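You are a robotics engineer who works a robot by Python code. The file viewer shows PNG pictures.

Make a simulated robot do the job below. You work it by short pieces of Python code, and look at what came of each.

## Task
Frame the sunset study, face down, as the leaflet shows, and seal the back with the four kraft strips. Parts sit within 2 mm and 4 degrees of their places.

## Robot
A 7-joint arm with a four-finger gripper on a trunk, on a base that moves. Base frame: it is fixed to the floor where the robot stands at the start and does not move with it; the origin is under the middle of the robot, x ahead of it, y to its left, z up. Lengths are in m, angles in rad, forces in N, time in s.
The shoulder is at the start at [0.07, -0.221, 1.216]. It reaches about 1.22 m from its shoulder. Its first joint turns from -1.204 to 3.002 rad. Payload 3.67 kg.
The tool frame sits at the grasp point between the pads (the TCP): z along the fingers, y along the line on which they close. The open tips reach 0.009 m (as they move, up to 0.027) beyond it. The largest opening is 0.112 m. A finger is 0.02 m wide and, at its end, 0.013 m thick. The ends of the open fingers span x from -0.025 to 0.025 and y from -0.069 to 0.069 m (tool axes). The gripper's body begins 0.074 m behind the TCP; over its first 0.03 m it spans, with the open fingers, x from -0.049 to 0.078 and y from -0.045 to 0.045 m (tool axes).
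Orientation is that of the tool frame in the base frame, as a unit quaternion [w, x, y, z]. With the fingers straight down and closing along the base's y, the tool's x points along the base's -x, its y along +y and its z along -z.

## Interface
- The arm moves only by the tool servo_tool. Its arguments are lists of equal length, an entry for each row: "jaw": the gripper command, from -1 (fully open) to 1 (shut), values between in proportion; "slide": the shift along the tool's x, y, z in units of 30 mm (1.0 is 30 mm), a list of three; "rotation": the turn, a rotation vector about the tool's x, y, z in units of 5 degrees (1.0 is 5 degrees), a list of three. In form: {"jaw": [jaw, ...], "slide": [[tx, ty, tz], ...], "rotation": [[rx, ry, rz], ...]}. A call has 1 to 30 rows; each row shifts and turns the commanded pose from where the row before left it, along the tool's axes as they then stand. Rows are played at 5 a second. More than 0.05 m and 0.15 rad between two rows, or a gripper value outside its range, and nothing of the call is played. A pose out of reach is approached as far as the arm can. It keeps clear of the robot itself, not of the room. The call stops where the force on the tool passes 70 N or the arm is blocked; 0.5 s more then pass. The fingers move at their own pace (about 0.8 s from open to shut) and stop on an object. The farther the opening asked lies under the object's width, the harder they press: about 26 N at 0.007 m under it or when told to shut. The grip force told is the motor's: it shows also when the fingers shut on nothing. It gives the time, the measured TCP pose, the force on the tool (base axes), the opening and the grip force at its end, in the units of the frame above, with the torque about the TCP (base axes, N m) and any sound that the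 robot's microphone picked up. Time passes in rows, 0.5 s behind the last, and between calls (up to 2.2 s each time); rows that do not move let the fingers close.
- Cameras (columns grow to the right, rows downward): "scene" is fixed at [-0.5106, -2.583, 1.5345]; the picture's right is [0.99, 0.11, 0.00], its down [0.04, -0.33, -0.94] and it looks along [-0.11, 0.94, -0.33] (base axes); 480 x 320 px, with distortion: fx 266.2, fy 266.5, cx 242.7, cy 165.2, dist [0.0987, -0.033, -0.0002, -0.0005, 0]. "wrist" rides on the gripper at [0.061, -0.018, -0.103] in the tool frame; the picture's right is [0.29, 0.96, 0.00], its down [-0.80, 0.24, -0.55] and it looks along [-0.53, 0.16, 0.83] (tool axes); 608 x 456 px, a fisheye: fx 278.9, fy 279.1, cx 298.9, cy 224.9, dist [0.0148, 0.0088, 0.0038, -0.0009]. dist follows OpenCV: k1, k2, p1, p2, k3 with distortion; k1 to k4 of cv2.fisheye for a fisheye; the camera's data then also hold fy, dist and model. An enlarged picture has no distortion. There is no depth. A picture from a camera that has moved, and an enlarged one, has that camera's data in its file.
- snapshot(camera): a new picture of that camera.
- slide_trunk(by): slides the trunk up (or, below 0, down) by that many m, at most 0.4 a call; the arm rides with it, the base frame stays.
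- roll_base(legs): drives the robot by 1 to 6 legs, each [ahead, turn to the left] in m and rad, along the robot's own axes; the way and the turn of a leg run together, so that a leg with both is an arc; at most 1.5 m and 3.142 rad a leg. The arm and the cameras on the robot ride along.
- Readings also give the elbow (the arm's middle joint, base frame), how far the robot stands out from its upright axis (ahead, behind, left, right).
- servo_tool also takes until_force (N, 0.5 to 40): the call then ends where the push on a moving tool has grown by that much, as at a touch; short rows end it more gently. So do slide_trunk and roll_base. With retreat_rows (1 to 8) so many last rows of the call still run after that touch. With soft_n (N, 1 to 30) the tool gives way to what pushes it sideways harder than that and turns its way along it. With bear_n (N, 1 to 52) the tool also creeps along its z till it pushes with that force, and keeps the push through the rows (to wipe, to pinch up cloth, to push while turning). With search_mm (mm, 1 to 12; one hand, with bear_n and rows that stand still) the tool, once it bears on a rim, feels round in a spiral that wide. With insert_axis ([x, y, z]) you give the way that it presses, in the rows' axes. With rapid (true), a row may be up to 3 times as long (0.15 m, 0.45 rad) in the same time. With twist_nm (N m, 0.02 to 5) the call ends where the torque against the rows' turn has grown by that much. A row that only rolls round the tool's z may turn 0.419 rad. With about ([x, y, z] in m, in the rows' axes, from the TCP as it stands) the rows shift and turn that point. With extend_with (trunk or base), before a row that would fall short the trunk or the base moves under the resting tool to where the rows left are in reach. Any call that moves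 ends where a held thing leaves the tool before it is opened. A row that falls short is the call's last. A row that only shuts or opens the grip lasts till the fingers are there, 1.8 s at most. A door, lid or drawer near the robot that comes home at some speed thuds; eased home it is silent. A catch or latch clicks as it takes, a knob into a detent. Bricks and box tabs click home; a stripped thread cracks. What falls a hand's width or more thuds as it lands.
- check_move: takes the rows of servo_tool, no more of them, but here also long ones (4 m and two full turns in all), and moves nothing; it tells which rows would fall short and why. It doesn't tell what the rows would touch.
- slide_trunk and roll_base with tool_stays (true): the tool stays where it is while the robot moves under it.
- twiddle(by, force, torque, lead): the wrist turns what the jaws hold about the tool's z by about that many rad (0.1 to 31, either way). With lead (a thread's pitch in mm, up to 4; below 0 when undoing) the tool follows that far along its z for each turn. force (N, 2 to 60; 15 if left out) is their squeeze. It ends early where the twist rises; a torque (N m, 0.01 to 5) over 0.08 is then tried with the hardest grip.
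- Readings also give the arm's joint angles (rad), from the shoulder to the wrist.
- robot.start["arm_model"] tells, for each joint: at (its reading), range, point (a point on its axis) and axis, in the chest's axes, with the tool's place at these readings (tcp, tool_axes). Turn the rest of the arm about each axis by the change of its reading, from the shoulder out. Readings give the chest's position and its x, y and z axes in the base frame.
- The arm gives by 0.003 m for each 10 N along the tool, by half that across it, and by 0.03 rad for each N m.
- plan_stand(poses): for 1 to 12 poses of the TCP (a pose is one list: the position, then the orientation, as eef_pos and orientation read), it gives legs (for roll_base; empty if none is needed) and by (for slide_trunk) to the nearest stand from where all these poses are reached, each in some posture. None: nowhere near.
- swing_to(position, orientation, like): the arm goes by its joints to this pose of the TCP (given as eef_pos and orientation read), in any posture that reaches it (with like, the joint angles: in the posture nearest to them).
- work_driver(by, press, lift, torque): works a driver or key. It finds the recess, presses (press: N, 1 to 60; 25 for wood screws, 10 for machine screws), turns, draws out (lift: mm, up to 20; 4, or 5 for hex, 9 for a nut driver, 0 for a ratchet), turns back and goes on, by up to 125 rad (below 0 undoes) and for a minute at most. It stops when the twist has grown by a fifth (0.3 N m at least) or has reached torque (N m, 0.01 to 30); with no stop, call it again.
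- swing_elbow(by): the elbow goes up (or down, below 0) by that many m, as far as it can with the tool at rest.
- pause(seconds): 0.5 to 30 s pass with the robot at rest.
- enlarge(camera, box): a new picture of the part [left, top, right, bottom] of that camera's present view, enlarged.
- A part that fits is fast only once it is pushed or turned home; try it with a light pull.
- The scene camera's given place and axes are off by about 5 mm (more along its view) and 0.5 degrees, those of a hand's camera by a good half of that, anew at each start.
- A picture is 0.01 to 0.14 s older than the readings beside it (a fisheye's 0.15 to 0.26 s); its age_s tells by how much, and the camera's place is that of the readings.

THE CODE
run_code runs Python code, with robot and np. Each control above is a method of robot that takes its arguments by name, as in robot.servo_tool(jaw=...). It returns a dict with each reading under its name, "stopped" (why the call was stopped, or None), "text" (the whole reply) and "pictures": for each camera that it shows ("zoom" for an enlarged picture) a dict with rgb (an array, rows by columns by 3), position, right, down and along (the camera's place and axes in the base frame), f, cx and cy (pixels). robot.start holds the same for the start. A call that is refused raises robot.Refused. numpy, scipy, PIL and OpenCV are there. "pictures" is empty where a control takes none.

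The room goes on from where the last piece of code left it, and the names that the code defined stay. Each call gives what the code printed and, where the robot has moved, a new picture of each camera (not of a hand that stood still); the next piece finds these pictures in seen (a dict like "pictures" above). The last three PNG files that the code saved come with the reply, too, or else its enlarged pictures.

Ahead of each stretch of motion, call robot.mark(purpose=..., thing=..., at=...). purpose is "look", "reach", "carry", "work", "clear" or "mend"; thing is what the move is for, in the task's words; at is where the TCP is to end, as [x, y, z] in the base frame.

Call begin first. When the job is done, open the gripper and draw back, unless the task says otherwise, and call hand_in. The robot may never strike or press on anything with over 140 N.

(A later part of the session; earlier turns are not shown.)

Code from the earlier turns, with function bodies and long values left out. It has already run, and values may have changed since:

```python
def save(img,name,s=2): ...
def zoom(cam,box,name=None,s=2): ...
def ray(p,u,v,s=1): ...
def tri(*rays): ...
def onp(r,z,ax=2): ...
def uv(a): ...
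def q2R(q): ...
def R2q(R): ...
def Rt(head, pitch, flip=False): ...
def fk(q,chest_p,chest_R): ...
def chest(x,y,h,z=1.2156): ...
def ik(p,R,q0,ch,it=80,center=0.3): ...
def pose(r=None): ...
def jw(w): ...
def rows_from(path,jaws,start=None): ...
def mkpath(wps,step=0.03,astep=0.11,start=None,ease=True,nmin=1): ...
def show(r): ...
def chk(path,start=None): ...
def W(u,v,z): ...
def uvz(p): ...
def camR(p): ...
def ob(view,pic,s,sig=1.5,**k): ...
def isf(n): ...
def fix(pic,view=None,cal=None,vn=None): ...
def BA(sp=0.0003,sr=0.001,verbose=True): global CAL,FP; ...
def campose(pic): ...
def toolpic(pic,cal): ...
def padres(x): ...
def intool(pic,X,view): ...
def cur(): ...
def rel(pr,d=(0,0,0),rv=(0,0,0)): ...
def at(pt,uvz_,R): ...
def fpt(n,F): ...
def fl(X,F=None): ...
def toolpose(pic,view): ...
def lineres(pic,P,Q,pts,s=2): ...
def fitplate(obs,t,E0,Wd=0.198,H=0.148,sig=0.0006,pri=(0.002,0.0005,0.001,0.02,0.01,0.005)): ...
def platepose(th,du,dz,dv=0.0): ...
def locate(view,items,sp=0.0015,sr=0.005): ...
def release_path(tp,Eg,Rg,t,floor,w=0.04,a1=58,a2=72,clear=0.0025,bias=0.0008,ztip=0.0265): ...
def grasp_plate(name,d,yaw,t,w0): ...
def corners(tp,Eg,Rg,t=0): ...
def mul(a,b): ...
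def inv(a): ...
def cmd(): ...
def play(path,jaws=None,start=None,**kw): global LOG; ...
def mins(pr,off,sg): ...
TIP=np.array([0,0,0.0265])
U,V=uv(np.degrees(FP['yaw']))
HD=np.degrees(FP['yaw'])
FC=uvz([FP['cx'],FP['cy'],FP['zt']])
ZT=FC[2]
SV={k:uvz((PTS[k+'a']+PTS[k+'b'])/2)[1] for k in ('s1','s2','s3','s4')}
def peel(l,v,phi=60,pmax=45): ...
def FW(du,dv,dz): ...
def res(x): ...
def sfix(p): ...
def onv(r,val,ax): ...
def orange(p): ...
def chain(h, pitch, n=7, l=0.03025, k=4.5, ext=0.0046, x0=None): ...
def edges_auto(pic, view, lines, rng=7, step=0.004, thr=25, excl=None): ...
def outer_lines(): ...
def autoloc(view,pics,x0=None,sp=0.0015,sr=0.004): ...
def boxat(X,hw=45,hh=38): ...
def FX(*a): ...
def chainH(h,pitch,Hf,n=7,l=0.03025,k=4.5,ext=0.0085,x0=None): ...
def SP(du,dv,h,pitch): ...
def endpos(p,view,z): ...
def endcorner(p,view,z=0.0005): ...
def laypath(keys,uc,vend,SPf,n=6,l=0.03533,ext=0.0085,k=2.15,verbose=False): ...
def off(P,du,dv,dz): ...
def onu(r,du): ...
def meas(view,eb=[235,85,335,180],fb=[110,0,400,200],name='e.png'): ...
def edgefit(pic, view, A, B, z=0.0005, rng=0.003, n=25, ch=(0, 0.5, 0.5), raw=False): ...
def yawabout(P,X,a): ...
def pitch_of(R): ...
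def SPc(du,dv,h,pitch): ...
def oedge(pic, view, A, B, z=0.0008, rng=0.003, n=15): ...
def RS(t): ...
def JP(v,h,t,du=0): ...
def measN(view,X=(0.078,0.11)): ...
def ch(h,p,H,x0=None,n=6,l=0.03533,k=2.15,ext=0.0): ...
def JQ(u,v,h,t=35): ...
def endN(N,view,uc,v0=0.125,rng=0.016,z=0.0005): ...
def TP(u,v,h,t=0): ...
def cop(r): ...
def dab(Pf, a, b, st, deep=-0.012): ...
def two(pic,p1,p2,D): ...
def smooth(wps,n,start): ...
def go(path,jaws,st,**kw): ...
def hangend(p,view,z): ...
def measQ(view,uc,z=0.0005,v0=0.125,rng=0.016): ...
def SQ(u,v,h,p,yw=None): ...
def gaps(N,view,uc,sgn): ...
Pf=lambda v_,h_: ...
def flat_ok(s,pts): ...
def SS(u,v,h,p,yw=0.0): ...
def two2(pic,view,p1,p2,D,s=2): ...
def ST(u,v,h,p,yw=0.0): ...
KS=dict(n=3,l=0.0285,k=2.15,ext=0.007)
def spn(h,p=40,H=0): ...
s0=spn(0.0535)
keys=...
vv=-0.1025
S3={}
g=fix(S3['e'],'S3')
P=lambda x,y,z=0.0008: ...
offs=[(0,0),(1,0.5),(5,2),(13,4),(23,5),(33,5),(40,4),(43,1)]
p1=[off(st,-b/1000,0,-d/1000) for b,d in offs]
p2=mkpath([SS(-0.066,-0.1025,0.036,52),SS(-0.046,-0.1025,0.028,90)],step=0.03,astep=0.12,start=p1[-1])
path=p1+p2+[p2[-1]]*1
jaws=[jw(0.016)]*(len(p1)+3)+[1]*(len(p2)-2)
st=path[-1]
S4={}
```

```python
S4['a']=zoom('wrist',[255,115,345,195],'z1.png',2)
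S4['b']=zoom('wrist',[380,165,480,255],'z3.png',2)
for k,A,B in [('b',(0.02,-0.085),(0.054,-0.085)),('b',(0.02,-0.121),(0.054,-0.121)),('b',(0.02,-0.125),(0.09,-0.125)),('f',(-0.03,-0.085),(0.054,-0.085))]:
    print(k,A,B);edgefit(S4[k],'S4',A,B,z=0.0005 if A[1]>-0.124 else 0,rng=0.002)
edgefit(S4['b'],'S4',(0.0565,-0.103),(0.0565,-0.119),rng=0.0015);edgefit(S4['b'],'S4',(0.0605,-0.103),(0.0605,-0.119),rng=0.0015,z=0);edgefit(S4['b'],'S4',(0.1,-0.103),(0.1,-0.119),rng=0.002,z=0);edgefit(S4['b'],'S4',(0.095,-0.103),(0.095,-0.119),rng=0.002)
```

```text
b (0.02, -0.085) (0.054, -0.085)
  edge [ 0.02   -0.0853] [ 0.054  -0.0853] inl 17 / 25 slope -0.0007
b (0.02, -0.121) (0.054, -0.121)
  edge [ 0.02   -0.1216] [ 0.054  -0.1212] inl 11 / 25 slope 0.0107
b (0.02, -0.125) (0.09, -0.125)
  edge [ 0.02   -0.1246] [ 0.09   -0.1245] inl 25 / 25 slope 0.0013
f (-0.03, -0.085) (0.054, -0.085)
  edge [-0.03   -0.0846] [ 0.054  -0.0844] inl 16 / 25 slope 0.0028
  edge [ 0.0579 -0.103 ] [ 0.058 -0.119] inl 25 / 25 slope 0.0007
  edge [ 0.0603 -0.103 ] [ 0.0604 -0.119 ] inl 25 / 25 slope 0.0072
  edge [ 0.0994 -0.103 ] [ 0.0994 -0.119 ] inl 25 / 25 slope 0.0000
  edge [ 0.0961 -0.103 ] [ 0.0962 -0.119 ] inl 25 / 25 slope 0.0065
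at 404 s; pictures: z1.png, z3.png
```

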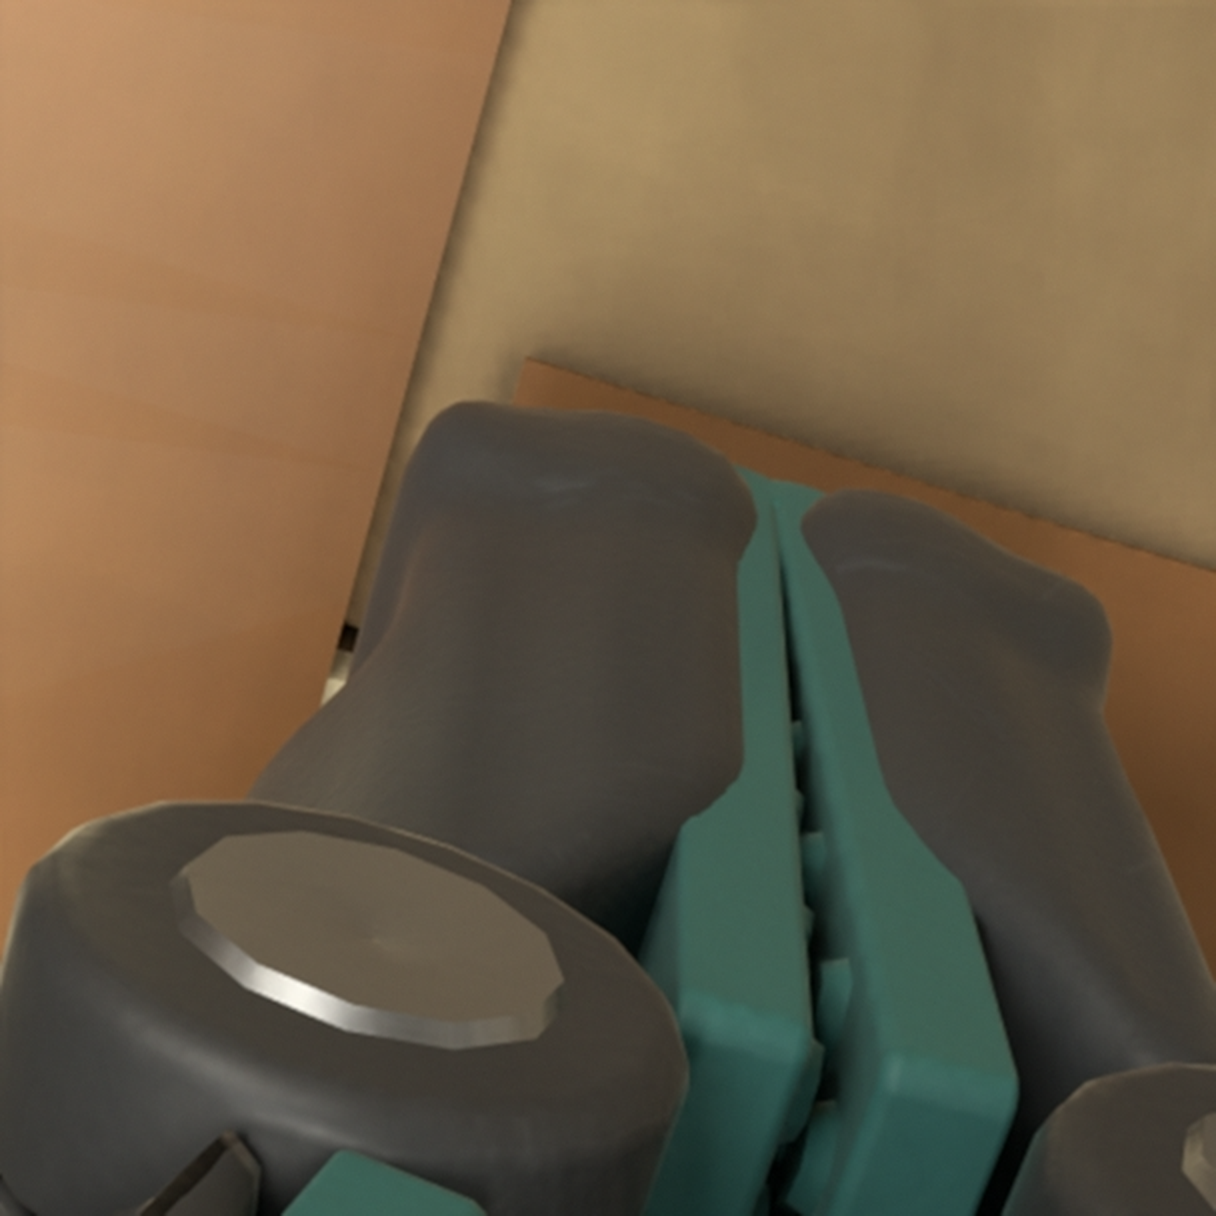

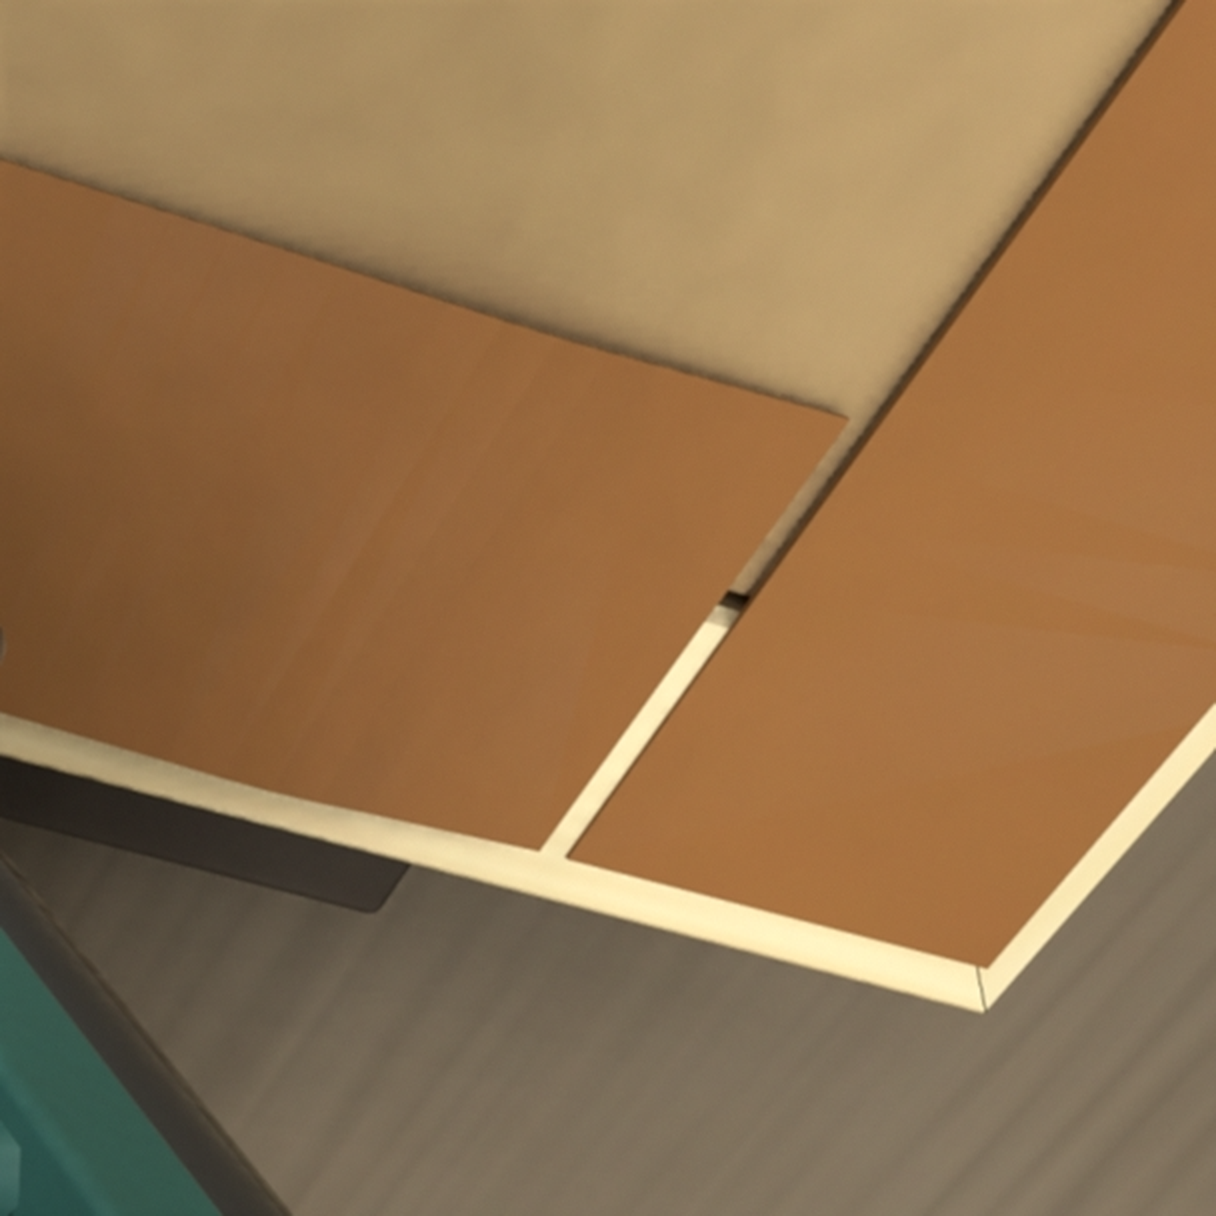

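```python
g=fix(S4['a'],'S4')
P=lambda x,y,z=0.0005: fl(onp(ray(g,x,y,2),ZT+z))
print('tab corner',P(527,357),P(1214,572),'long',P(414,357),P(511,0))
g=fix(S4['b'],'S4')
print(P(848,418),P(541,851),P(290,797),P(0,712),P(0,160),P(620,356))
e=oedge(S4['f'],'S4',(-0.03,-0.085),(0.054,-0.085),z=0.0005,n=22);print(e[:,:2].T)
```

```text
tab corner [-0.0555 -0.0848  0.0005] [-0.0241 -0.0849  0.0005] long [-0.06   -0.0861  0.0005] [-0.0601 -0.0714  0.0005]
[ 0.0578 -0.0848  0.0005] [ 0.0581 -0.1207  0.0005] [ 0.0383 -0.1217  0.0005] [ 0.0152 -0.1211  0.0005] [-0.0028 -0.0849  0.0005] [ 0.041  -0.0853  0.0005]
[[-0.03   -0.026  -0.022  -0.018  -0.014  -0.01   -0.006  -0.002   0.002   0.006   0.01    0.014   0.018   0.022   0.026   0.03    0.034   0.038
   0.042   0.046   0.05    0.054 ]
 [-0.0879 -0.0849 -0.0849 -0.0849 -0.0847 -0.0849 -0.0847 -0.0848 -0.0848 -0.0849 -0.0848 -0.0847 -0.0847 -0.085  -0.085  -0.085  -0.0849 -0.0848
  -0.0848 -0.0848 -0.0848 -0.0848]]
at 404 s; pictures: none, as the robot has not moved
```

```python
Pf=lambda s,h: SS(s,-0.1042,h,90)
robot.mark(purpose='work',thing='short kraft strip',at=[float(x) for x in Pf(0.048,0)[0]])
a=-0.043
path=[SS(-0.0445,-0.1034,0.02,90),Pf(a,0.009)]+[Pf(a,h) for h in [0.0035,0.001,-0.0015,-0.005,-0.009,-0.0105,-0.0105,-0.0105]]
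r=go(path,1,st);st=path[-1];cop(r)
z1=zoom('wrist',[200,60,520,300],'z1.png',2)
```

```text
10 rows: every row is in reach
t 406.4 pos [0.658  0.3339 0.9595] uvz [0.703  0.2243 0.9595] pitch 89.84 xhead 9.49 xz -0.01 F [0.5, -2.7, 20.2] T [-0.07, -0.04, -0.02] open 0.0002 grip 18.5 stopped None
    mean force: [0.07, -2.11, 20.39] | joint angles: [1.766, 0.92, 1.25, 1.934, 1.621, 1.375, 0.058] | joints allow a turn about the tool's z of: [2.967, -2.967]
    meas [-0.0456 -0.1065  0.0254] meas-target [-0.0026 -0.0023  0.0094] [ 0.0001 -0.003   0.004 ]
  F [ 0.0613 -2.7452 20.2   ] cop du 0.0013 dv -0.0001 []
at 406 s; pictures: scene, wrist, z1.png
```

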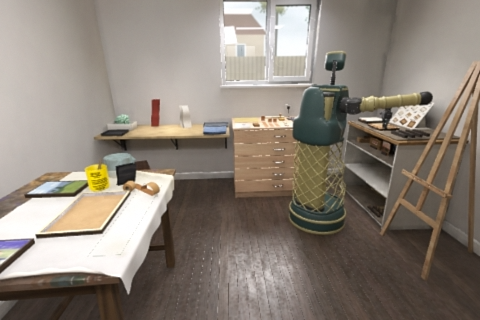

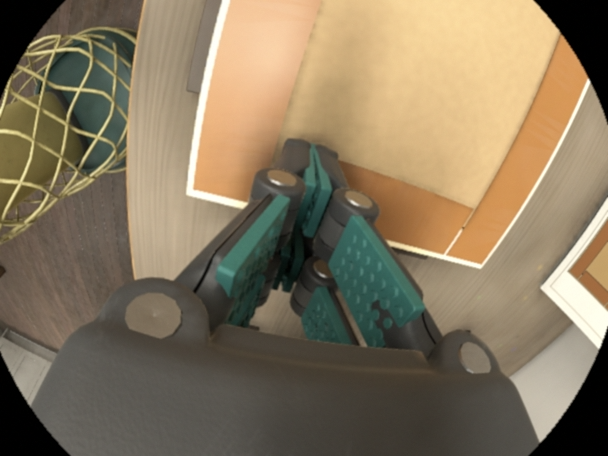

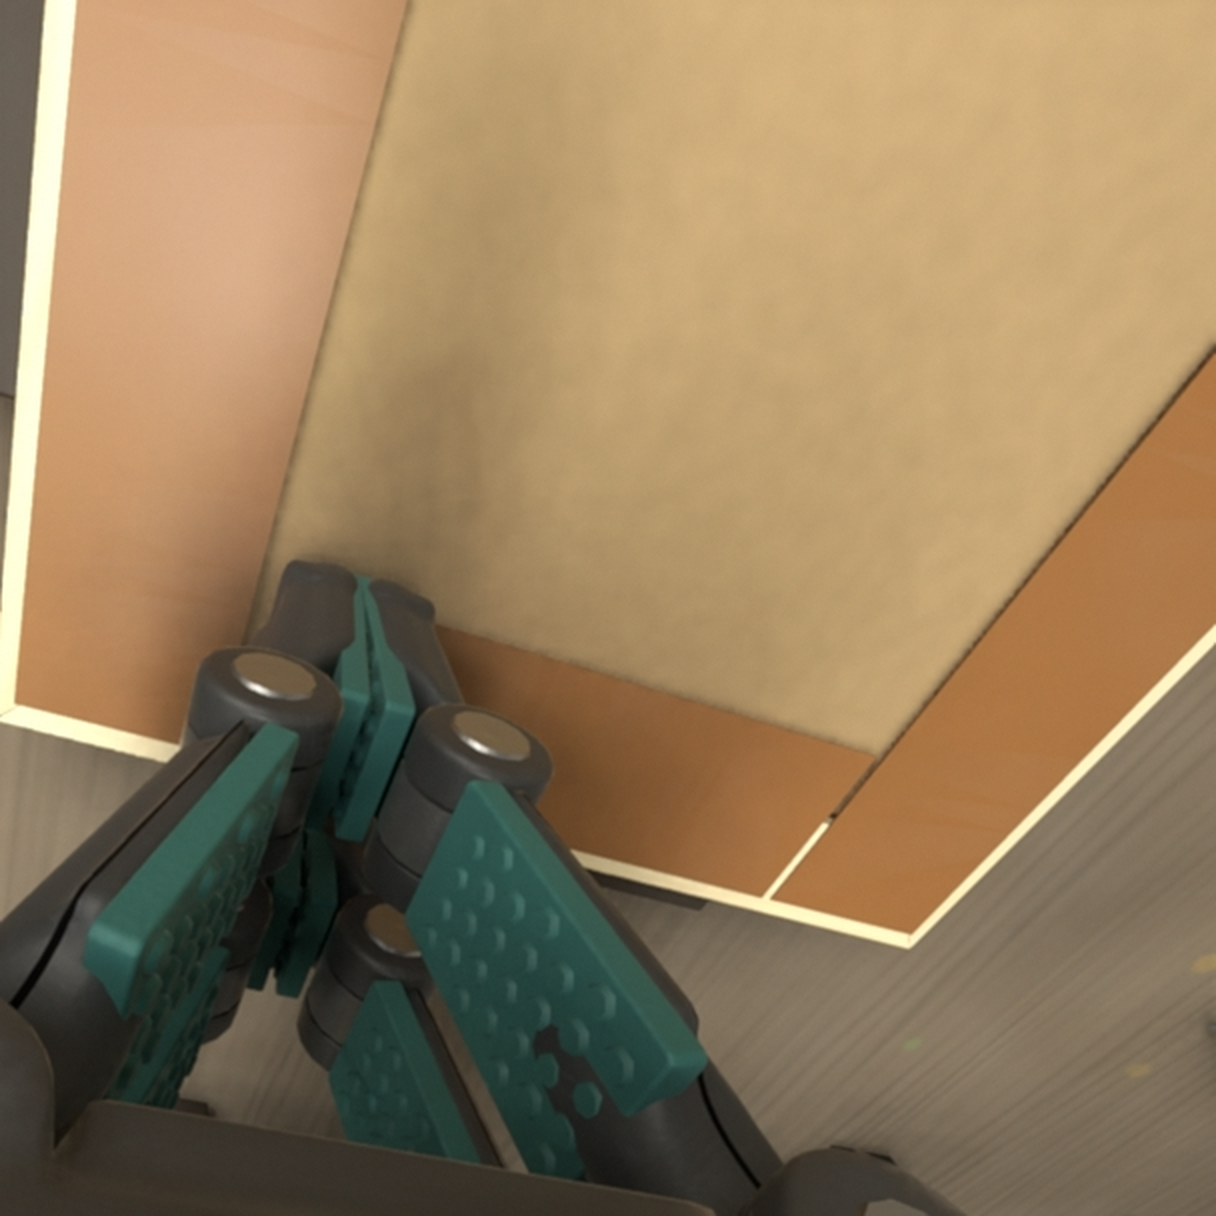

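```python
for b in [-0.0202,0.0026,0.0254,0.0475]:
    st=dab(Pf,a,b,st,-0.0105);a=b
S5={}
S5['f']=zoom('wrist',[60,0,440,260],'z1.png',2)
```

```text
t 409.1 pos [0.6804 0.3369 0.9602] uvz [0.7256 0.2236 0.9602] pitch 89.84 xhead 9.49 xz -0.01 F [0.7, -3.9, 23.0] T [-0.12, 0.01, -0.02] open 0.0002 grip 18.5 stopped None
    mean force: [0.26, -2.75, 21.75] | joint angles: [1.759, 0.918, 1.257, 1.887, 1.627, 1.381, 0.009] | joints allow a turn about the tool's z of: [2.967, -2.967]
    meas [-0.023  -0.1052  0.0258] meas-target [-0.0028 -0.001   0.0098] [-0.0009 -0.0028  0.0039]
  F [ 0.0666 -3.9618 23.    ] cop du -0.0013 dv -0.0005 []
t 411.8 pos [0.7029 0.3417 0.9588] uvz [0.7485 0.2248 0.9588] pitch 89.74 xhead 9.49 xz 0.06 F [-0.6, -2.4, 21.7] T [-0.04, 0.02, -0.04] open 0.0002 grip 18.7 stopped None
    mean force: [-0.51, -2.81, 21.88] | joint angles: [1.765, 0.915, 1.246, 1.836, 1.637, 1.377, -0.038] | joints allow a turn about the tool's z of: [2.967, -2.967]
    meas [ 0.0003 -0.105   0.0251] meas-target [-0.0023 -0.0008  0.0091] [-0.0009 -0.0051  0.0044]
  F [-0.9765 -2.273  21.7   ] cop du -0.0000 dv 0.0011 []
t 414.5 pos [0.7239 0.3444 0.9591] uvz [0.7697 0.2241 0.9591] pitch 89.84 xhead 9.49 xz -0.01 F [0.2, -2.3, 18.6] T [-0.06, 0.01, 0.02] open 0.0002 grip 18.5 stopped None
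    mean force: [0.46, -2.35, 19.19] | joint angles: [1.761, 0.909, 1.251, 1.782, 1.648, 1.382, -0.086] | joints allow a turn about the tool's z of: [2.967, -2.793]
    meas [ 0.0229 -0.1055  0.0264] meas-target [-0.0025 -0.0013  0.0104] [-0.0013 -0.0019  0.0035]
  F [-0.1708 -2.3024 18.6   ] cop du -0.0008 dv 0.0002 []
t 417.2 pos [0.7457 0.3491 0.9597] uvz [0.792  0.2252 0.9597] pitch 89.74 xhead 9.49 xz 0.06 F [2.8, -2.5, 21.9] T [-0.1, -0.07, 0.03] open 0.0002 grip 18.8 stopped None
    mean force: [2.74, -2.19, 21.45] | joint angles: [1.763, 0.901, 1.243, 1.731, 1.656, 1.379, -0.131] | joints allow a turn about the tool's z of: [3.142, -2.793]
    meas [ 0.046  -0.1058  0.0259] meas-target [-0.0015 -0.0016  0.0099] [-0.0001 -0.0063  0.0044]
  F [ 2.3637 -2.916  21.9   ] cop du -0.0004 dv -0.0015 []
at 417 s; pictures: scene, wrist, z1.png
```

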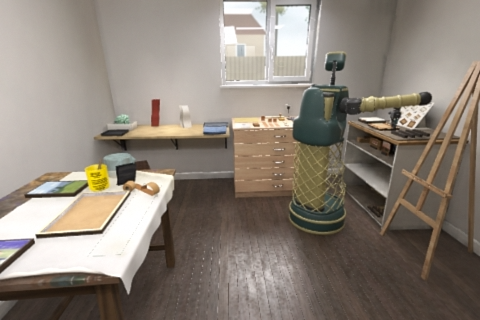

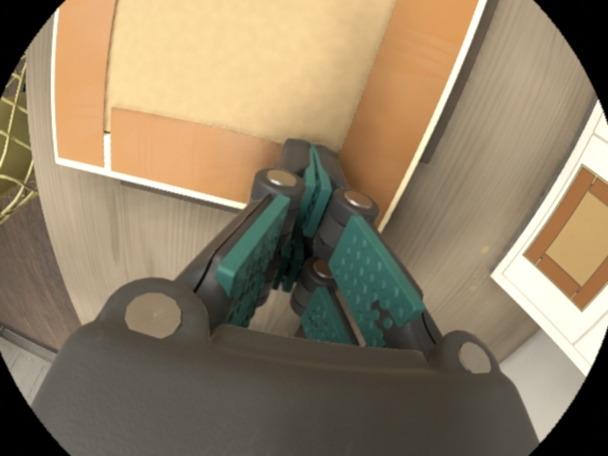

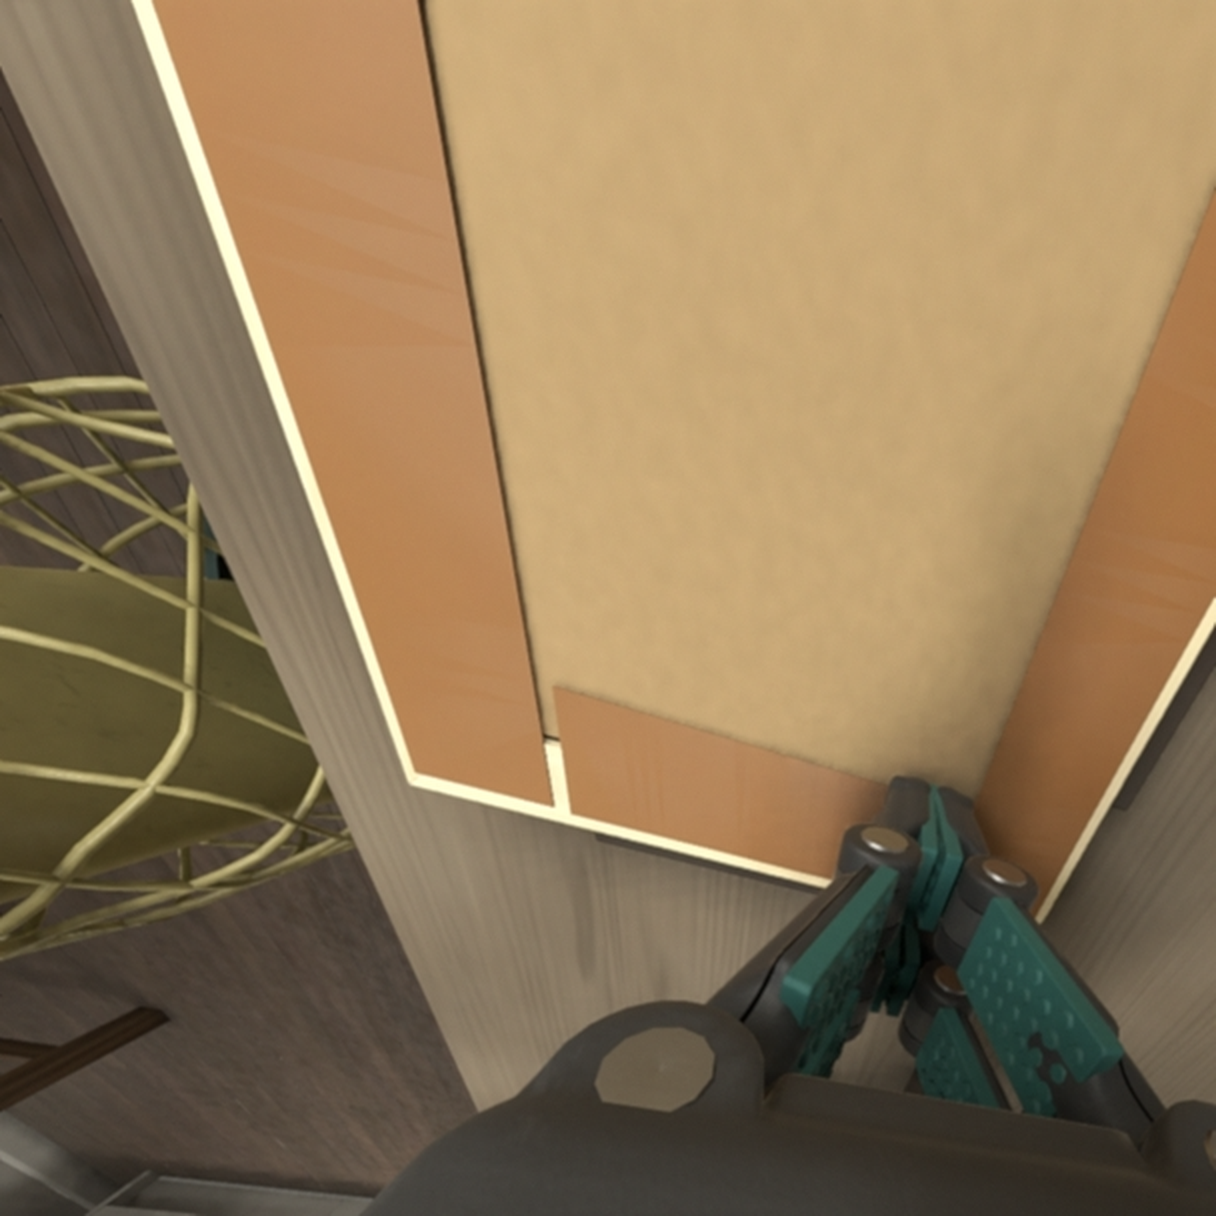

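```python
v2=float(SV['s2'])+0.0015
robot.mark(purpose='reach',thing='short kraft strip',at=[float(x) for x in at(TIP,(0.6788,v2,0.9535),Rt(HD,8,True))[0]])
path=[Pf(a,-0.003),Pf(a,0.008),SS(0.04,-0.102,0.025,88),SS(0.022,-0.094,0.04,85),SS(0.012,-0.088,0.045,83),SS(0.012,-0.088,0.045,83)]
r=go(path,1,st);st=path[-1]
S6={}
S6['f']=zoom('wrist',[120,10,500,300],'z1.png',2)
tp=autoloc('S6',[S6['f']],sp=0.003,sr=0.006)
S6['a']=zoom('wrist',boxat(FX(-0.062,-0.103,0),50,45),'z3.png',1)
S6['b']=zoom('wrist',boxat(FX(0.066,-0.103,0),50,45),'z4.png',1)
```

```text
6 rows: every row is in reach
t 418.8 pos [0.7069 0.3587 1.0039] uvz [0.7552 0.2409 1.0039] pitch 83.18 xhead 9.58 xz -0.25 F [0.8, -0.2, 0.3] T [0.04, 0.01, 0.01] open 0.0002 grip 21.2 stopped None
    joint angles: [1.826, 0.887, 1.257, 1.857, 1.571, 1.422, 0.021] | joints allow a turn about the tool's z of: [2.967, -2.967]
    meas [ 0.0073 -0.09    0.0716] meas-target [-0.0015 -0.002   0.0003] [-0.0067 -0.      0.0049]
autoloc [('o_nl__o_nh', 32, 32, 0.0), ('o_fl__o_fh', 49, 49, 0.0), ('o_nl__o_fl', 24, 24, 0.06)]
 true-meas [ 0.001   0.001  -0.0003] [-0.0019 -0.0021 -0.0018] tip [ 0.0115 -0.0892  0.045 ] x axis [-0.003   1.     -0.0086]
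at 419 s; pictures: scene, wrist, z1.png, z3.png, z4.png
```

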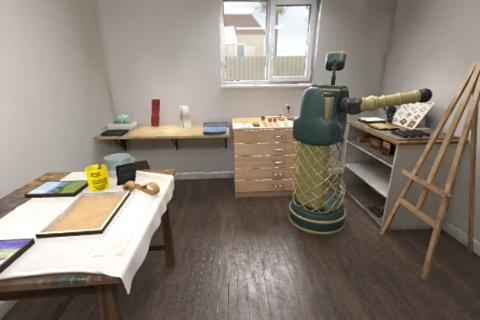

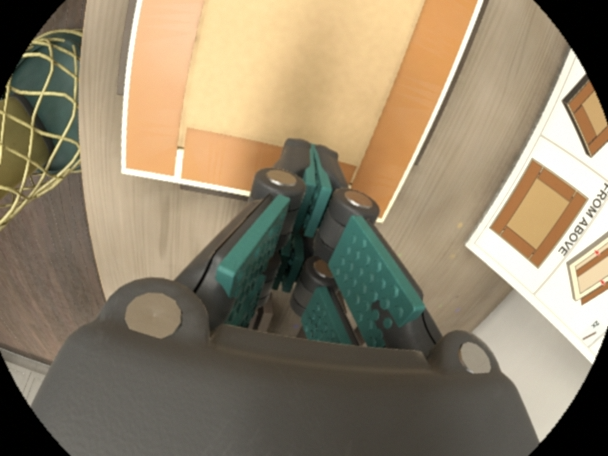

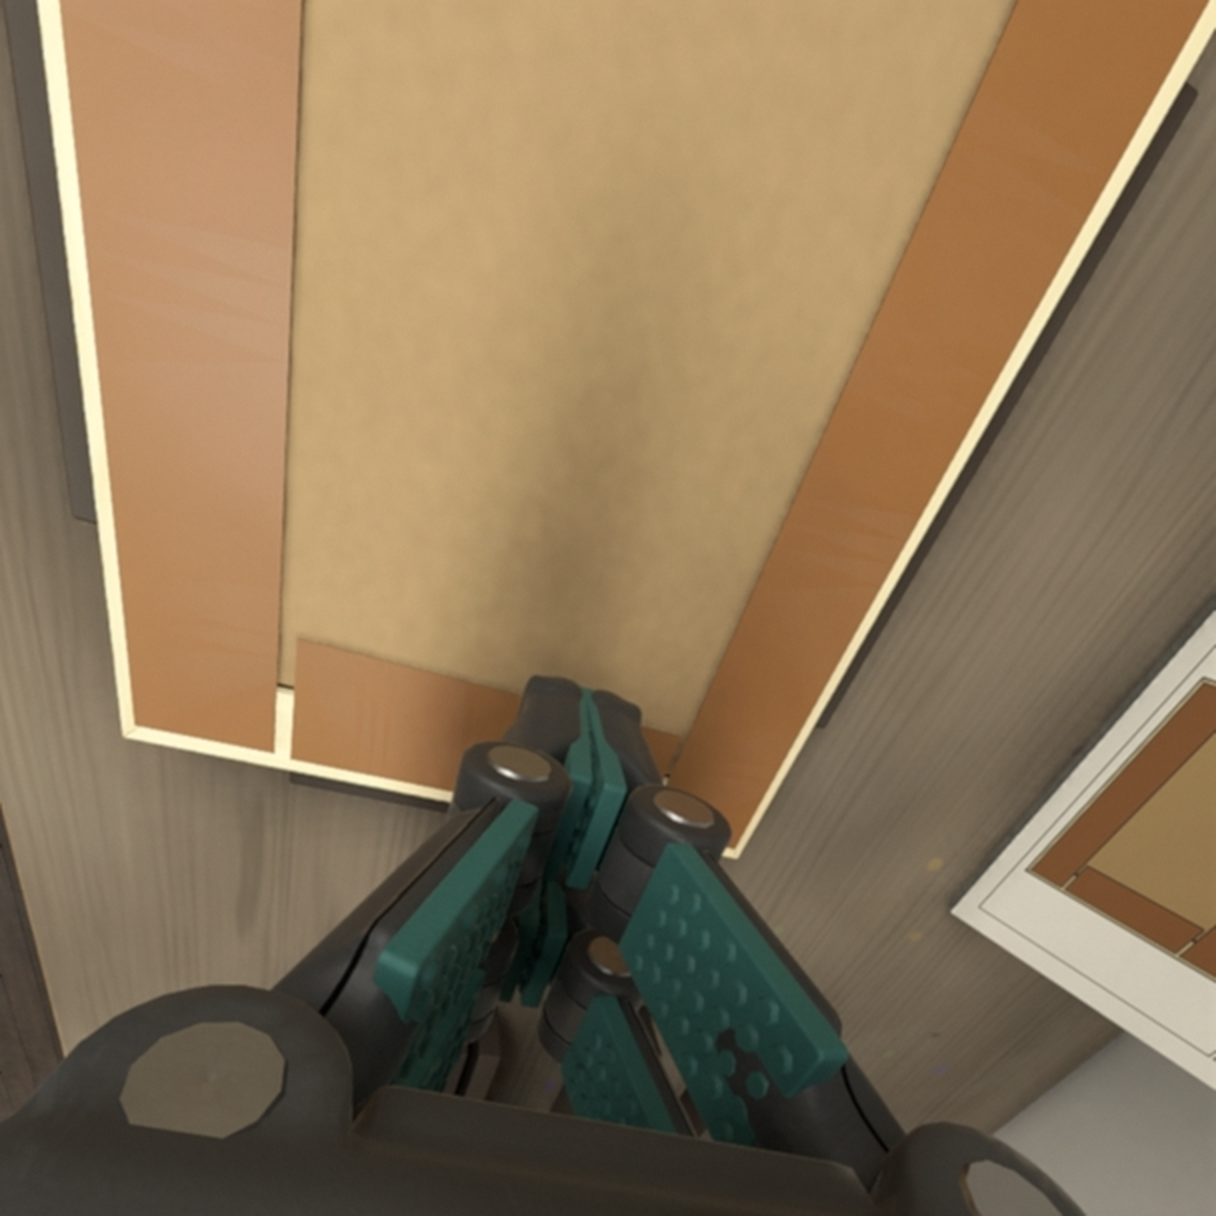

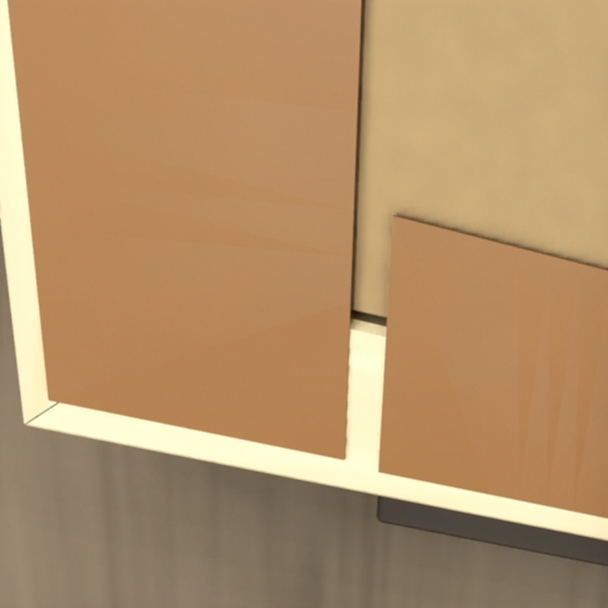

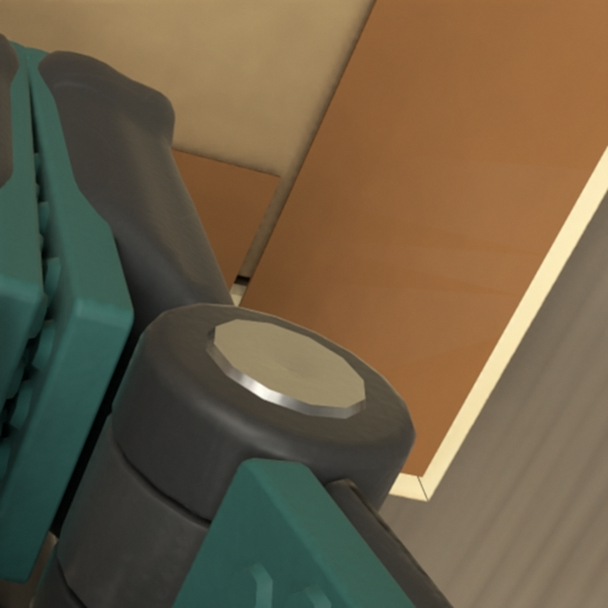

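```python
g=fix(S6['a'],'S6');P=lambda x,y,z=0.0005,s=1: fl(onp(ray(g,x,y,s),ZT+z))
print('tab',P(394,214),P(379,472),'long',P(345,459),P(48,400),'frame',P(24,424,-0.0005))
g=fix(S6['b'],'S6');print('end',P(280,177),'long',P(293,180),P(421,476),'frame',P(429,501,-0.0005))
v=v2
wps=[SS(-0.035,0.02,0.075,62),at(TIP,(0.645,0.50,1.0),Rt(HD,38,True)),at(TIP,(0.632,v-0.008,0.972),Rt(HD,25,True)),at(TIP,(0.632,v,0.956),Rt(HD,18,True))]
path=mkpath(wps,step=0.035,astep=0.12,start=st);path+= [path[-1]]*1
r=go(path,jw(0.024),st);st=path[-1]
w=zoom('wrist',[215,90,400,270],'z1.png',2)
z4=zoom('scene',[350,108,385,132],'z4.png',2)
```

```text
tab [-0.0554 -0.0845  0.0005] [-0.0555 -0.1207  0.0005] long [-0.0599 -0.1197  0.0005] [-0.0961 -0.12    0.0005] frame [-0.0997 -0.1248 -0.0005]
end [ 0.0582 -0.0848  0.0005] long [ 0.0599 -0.0847  0.0005] [ 0.0963 -0.1205  0.0005] frame [ 0.1002 -0.1247 -0.0005]
17 rows: every row is in reach
t 422.4 pos [0.4942 0.7169 0.9638] uvz [0.6026 0.6285 0.9638] pitch 18.08 xhead 9.38 xz -0.19 F [0.3, 0.3, 0.2] T [-0.02, -0.02, 0.03] open 0.0239 grip 0.2 stopped None
    joint angles: [1.744, -0.126, 0.963, 1.405, 0.834, 1.749, 0.689] | joints allow a turn about the tool's z of: [3.316, -3.142]
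    meas [-0.1449  0.2985  0.0309] meas-target [-0.0039 -0.0011 -0.0006] [-0.0037  0.0015  0.0044]
at 422 s; pictures: scene, wrist, z1.png, z4.png
```

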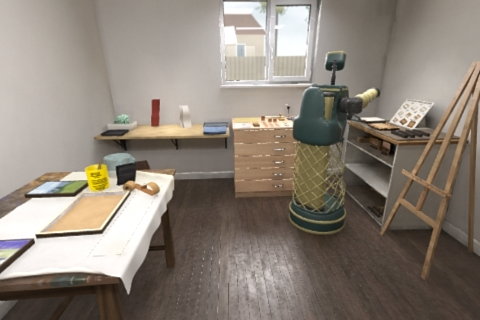

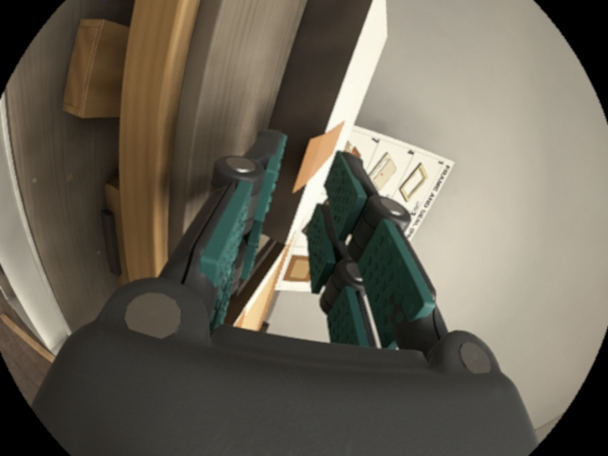

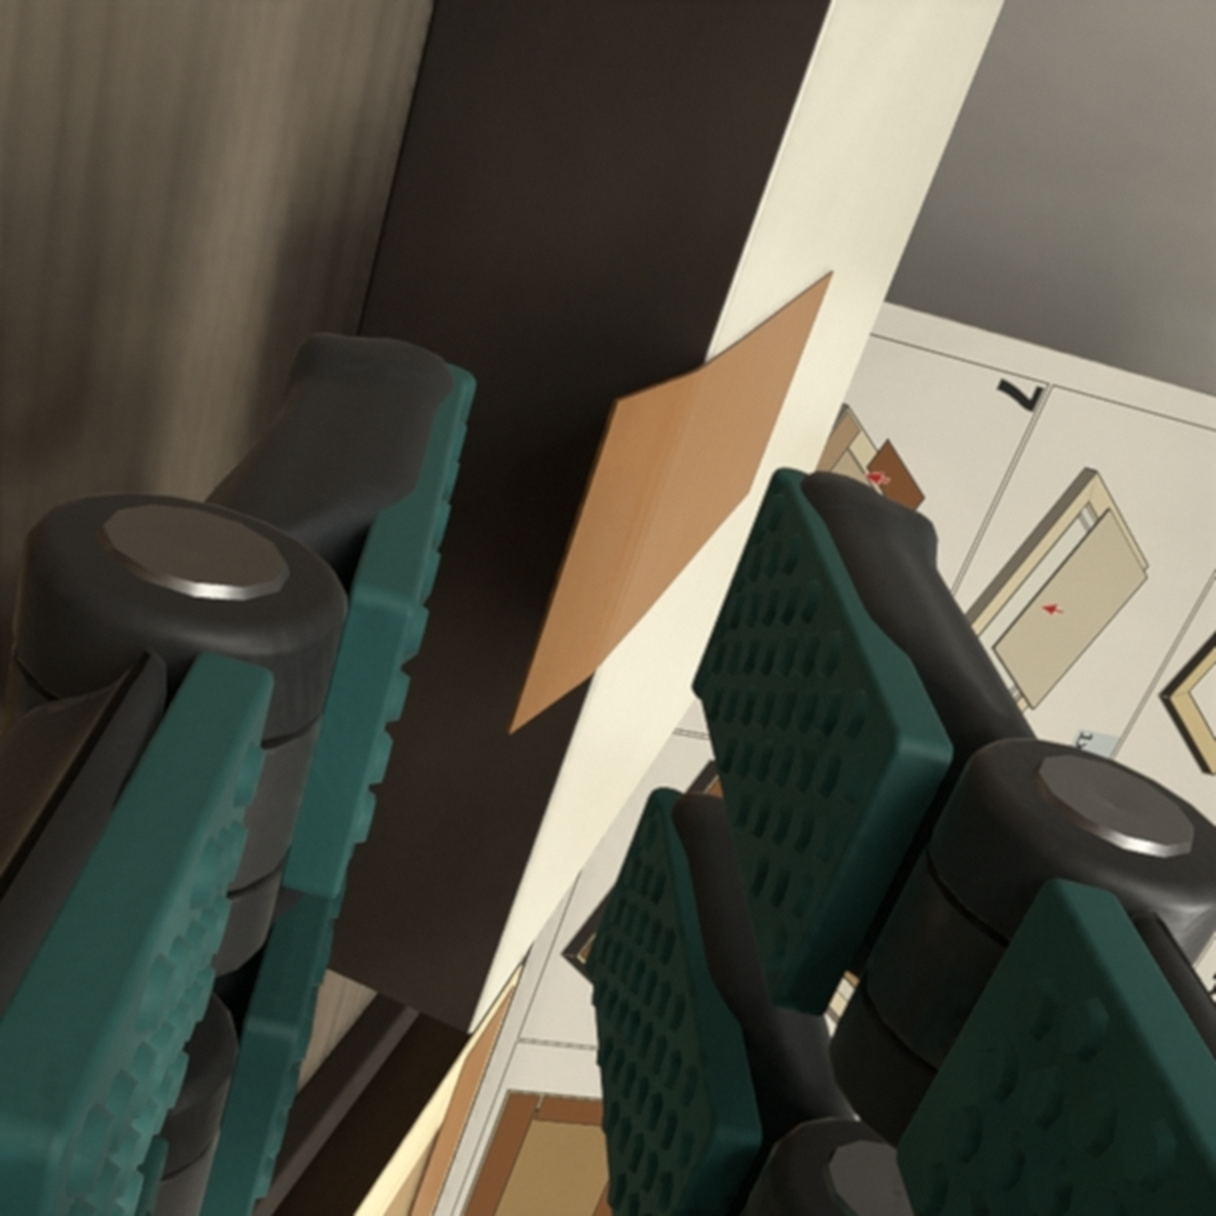

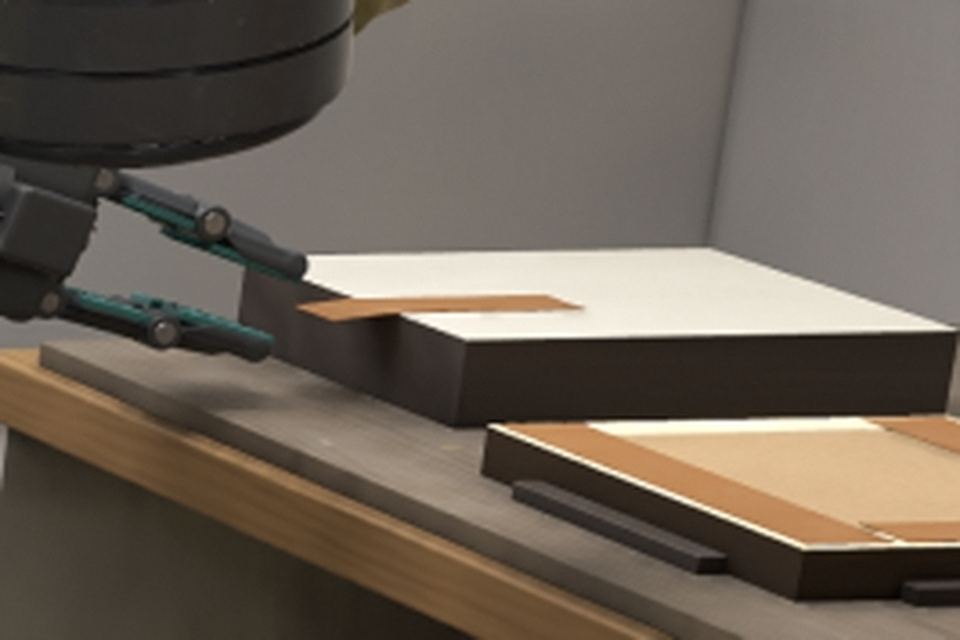

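```python
print(two(w,(618,401),(511,734),V*0.036))
print(two(w,(832,272),(747,495),V*0.036))
print(uvz(cur()[0]+cur()[1]@TIP),uvz(st[0]+st[1]@TIP),uvz(cmd()[0]+cmd()[1]@TIP))
```

```text
(array([0.6539, 0.6478, 0.9488]), array([0.6539, 0.6118, 0.949 ]))
(array([0.7665, 0.648 , 0.9524]), array([0.7666, 0.612 , 0.9525]))
[0.6281 0.6284 0.9553] [0.632  0.6295 0.956 ] [0.6285 0.6281 0.9559]
at 422 s; pictures: none, as the robot has not moved
```

```python
v=0.6307
path=mkpath([at(TIP,(0.650,v,0.9535),Rt(HD,11,True)),at(TIP,(0.6793,v,0.9535),Rt(HD,8,True))],step=0.012,astep=0.08,start=st)
r=go(path,jw(0.024),st,until_force=5)
if r['stopped']: raise Exception('stopped')
st=path[-1]
r=play([st]*3,1,start=st)
w=zoom('wrist',[215,70,400,250],'z1.png',2)
z4=zoom('scene',[350,108,385,132],'z4.png',2)
print(uvz(cur()[0]+cur()[1]@TIP))
```

```text
6 rows: every row is in reach
t 424.7 pos [0.5391 0.725  0.9565] uvz [0.6482 0.6293 0.9565] pitch 8.15 xhead 9.30 xz -0.43 F [0.6, -0.7, 0.7] T [0.0, 0.01, -0.02] open 0.0239 grip 0.0 stopped None
    joint angles: [1.724, -0.152, 0.852, 1.326, 0.735, 1.756, 0.709] | joints allow a turn about the tool's z of: [3.316, -2.443]
    meas [-0.0994  0.299   0.0237] meas-target [-0.0047 -0.0019 -0.0008] [-0.0059  0.0034  0.0001]
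t 425.6 pos [0.5394 0.7252 0.9562] uvz [0.6485 0.6295 0.9562] pitch 8.13 xhead 9.28 xz -0.20 F [-1.2, 0.1, 0.0] T [0.04, 0.01, -0.04] open 0.0003 grip 20.3 stopped None
    mean force: [-0.08, -0.22, -0.13] | joint angles: [1.724, -0.152, 0.852, 1.325, 0.735, 1.754, 0.709] | joints allow a turn about the tool's z of: [3.316, -2.443]
    meas [-0.0992  0.2991  0.0234] meas-target [-0.0045 -0.0017 -0.0012] [-0.004   0.0037 -0.0002]
[0.6748 0.6289 0.9522]
at 426 s; pictures: scene, wrist, z1.png, z4.png
```

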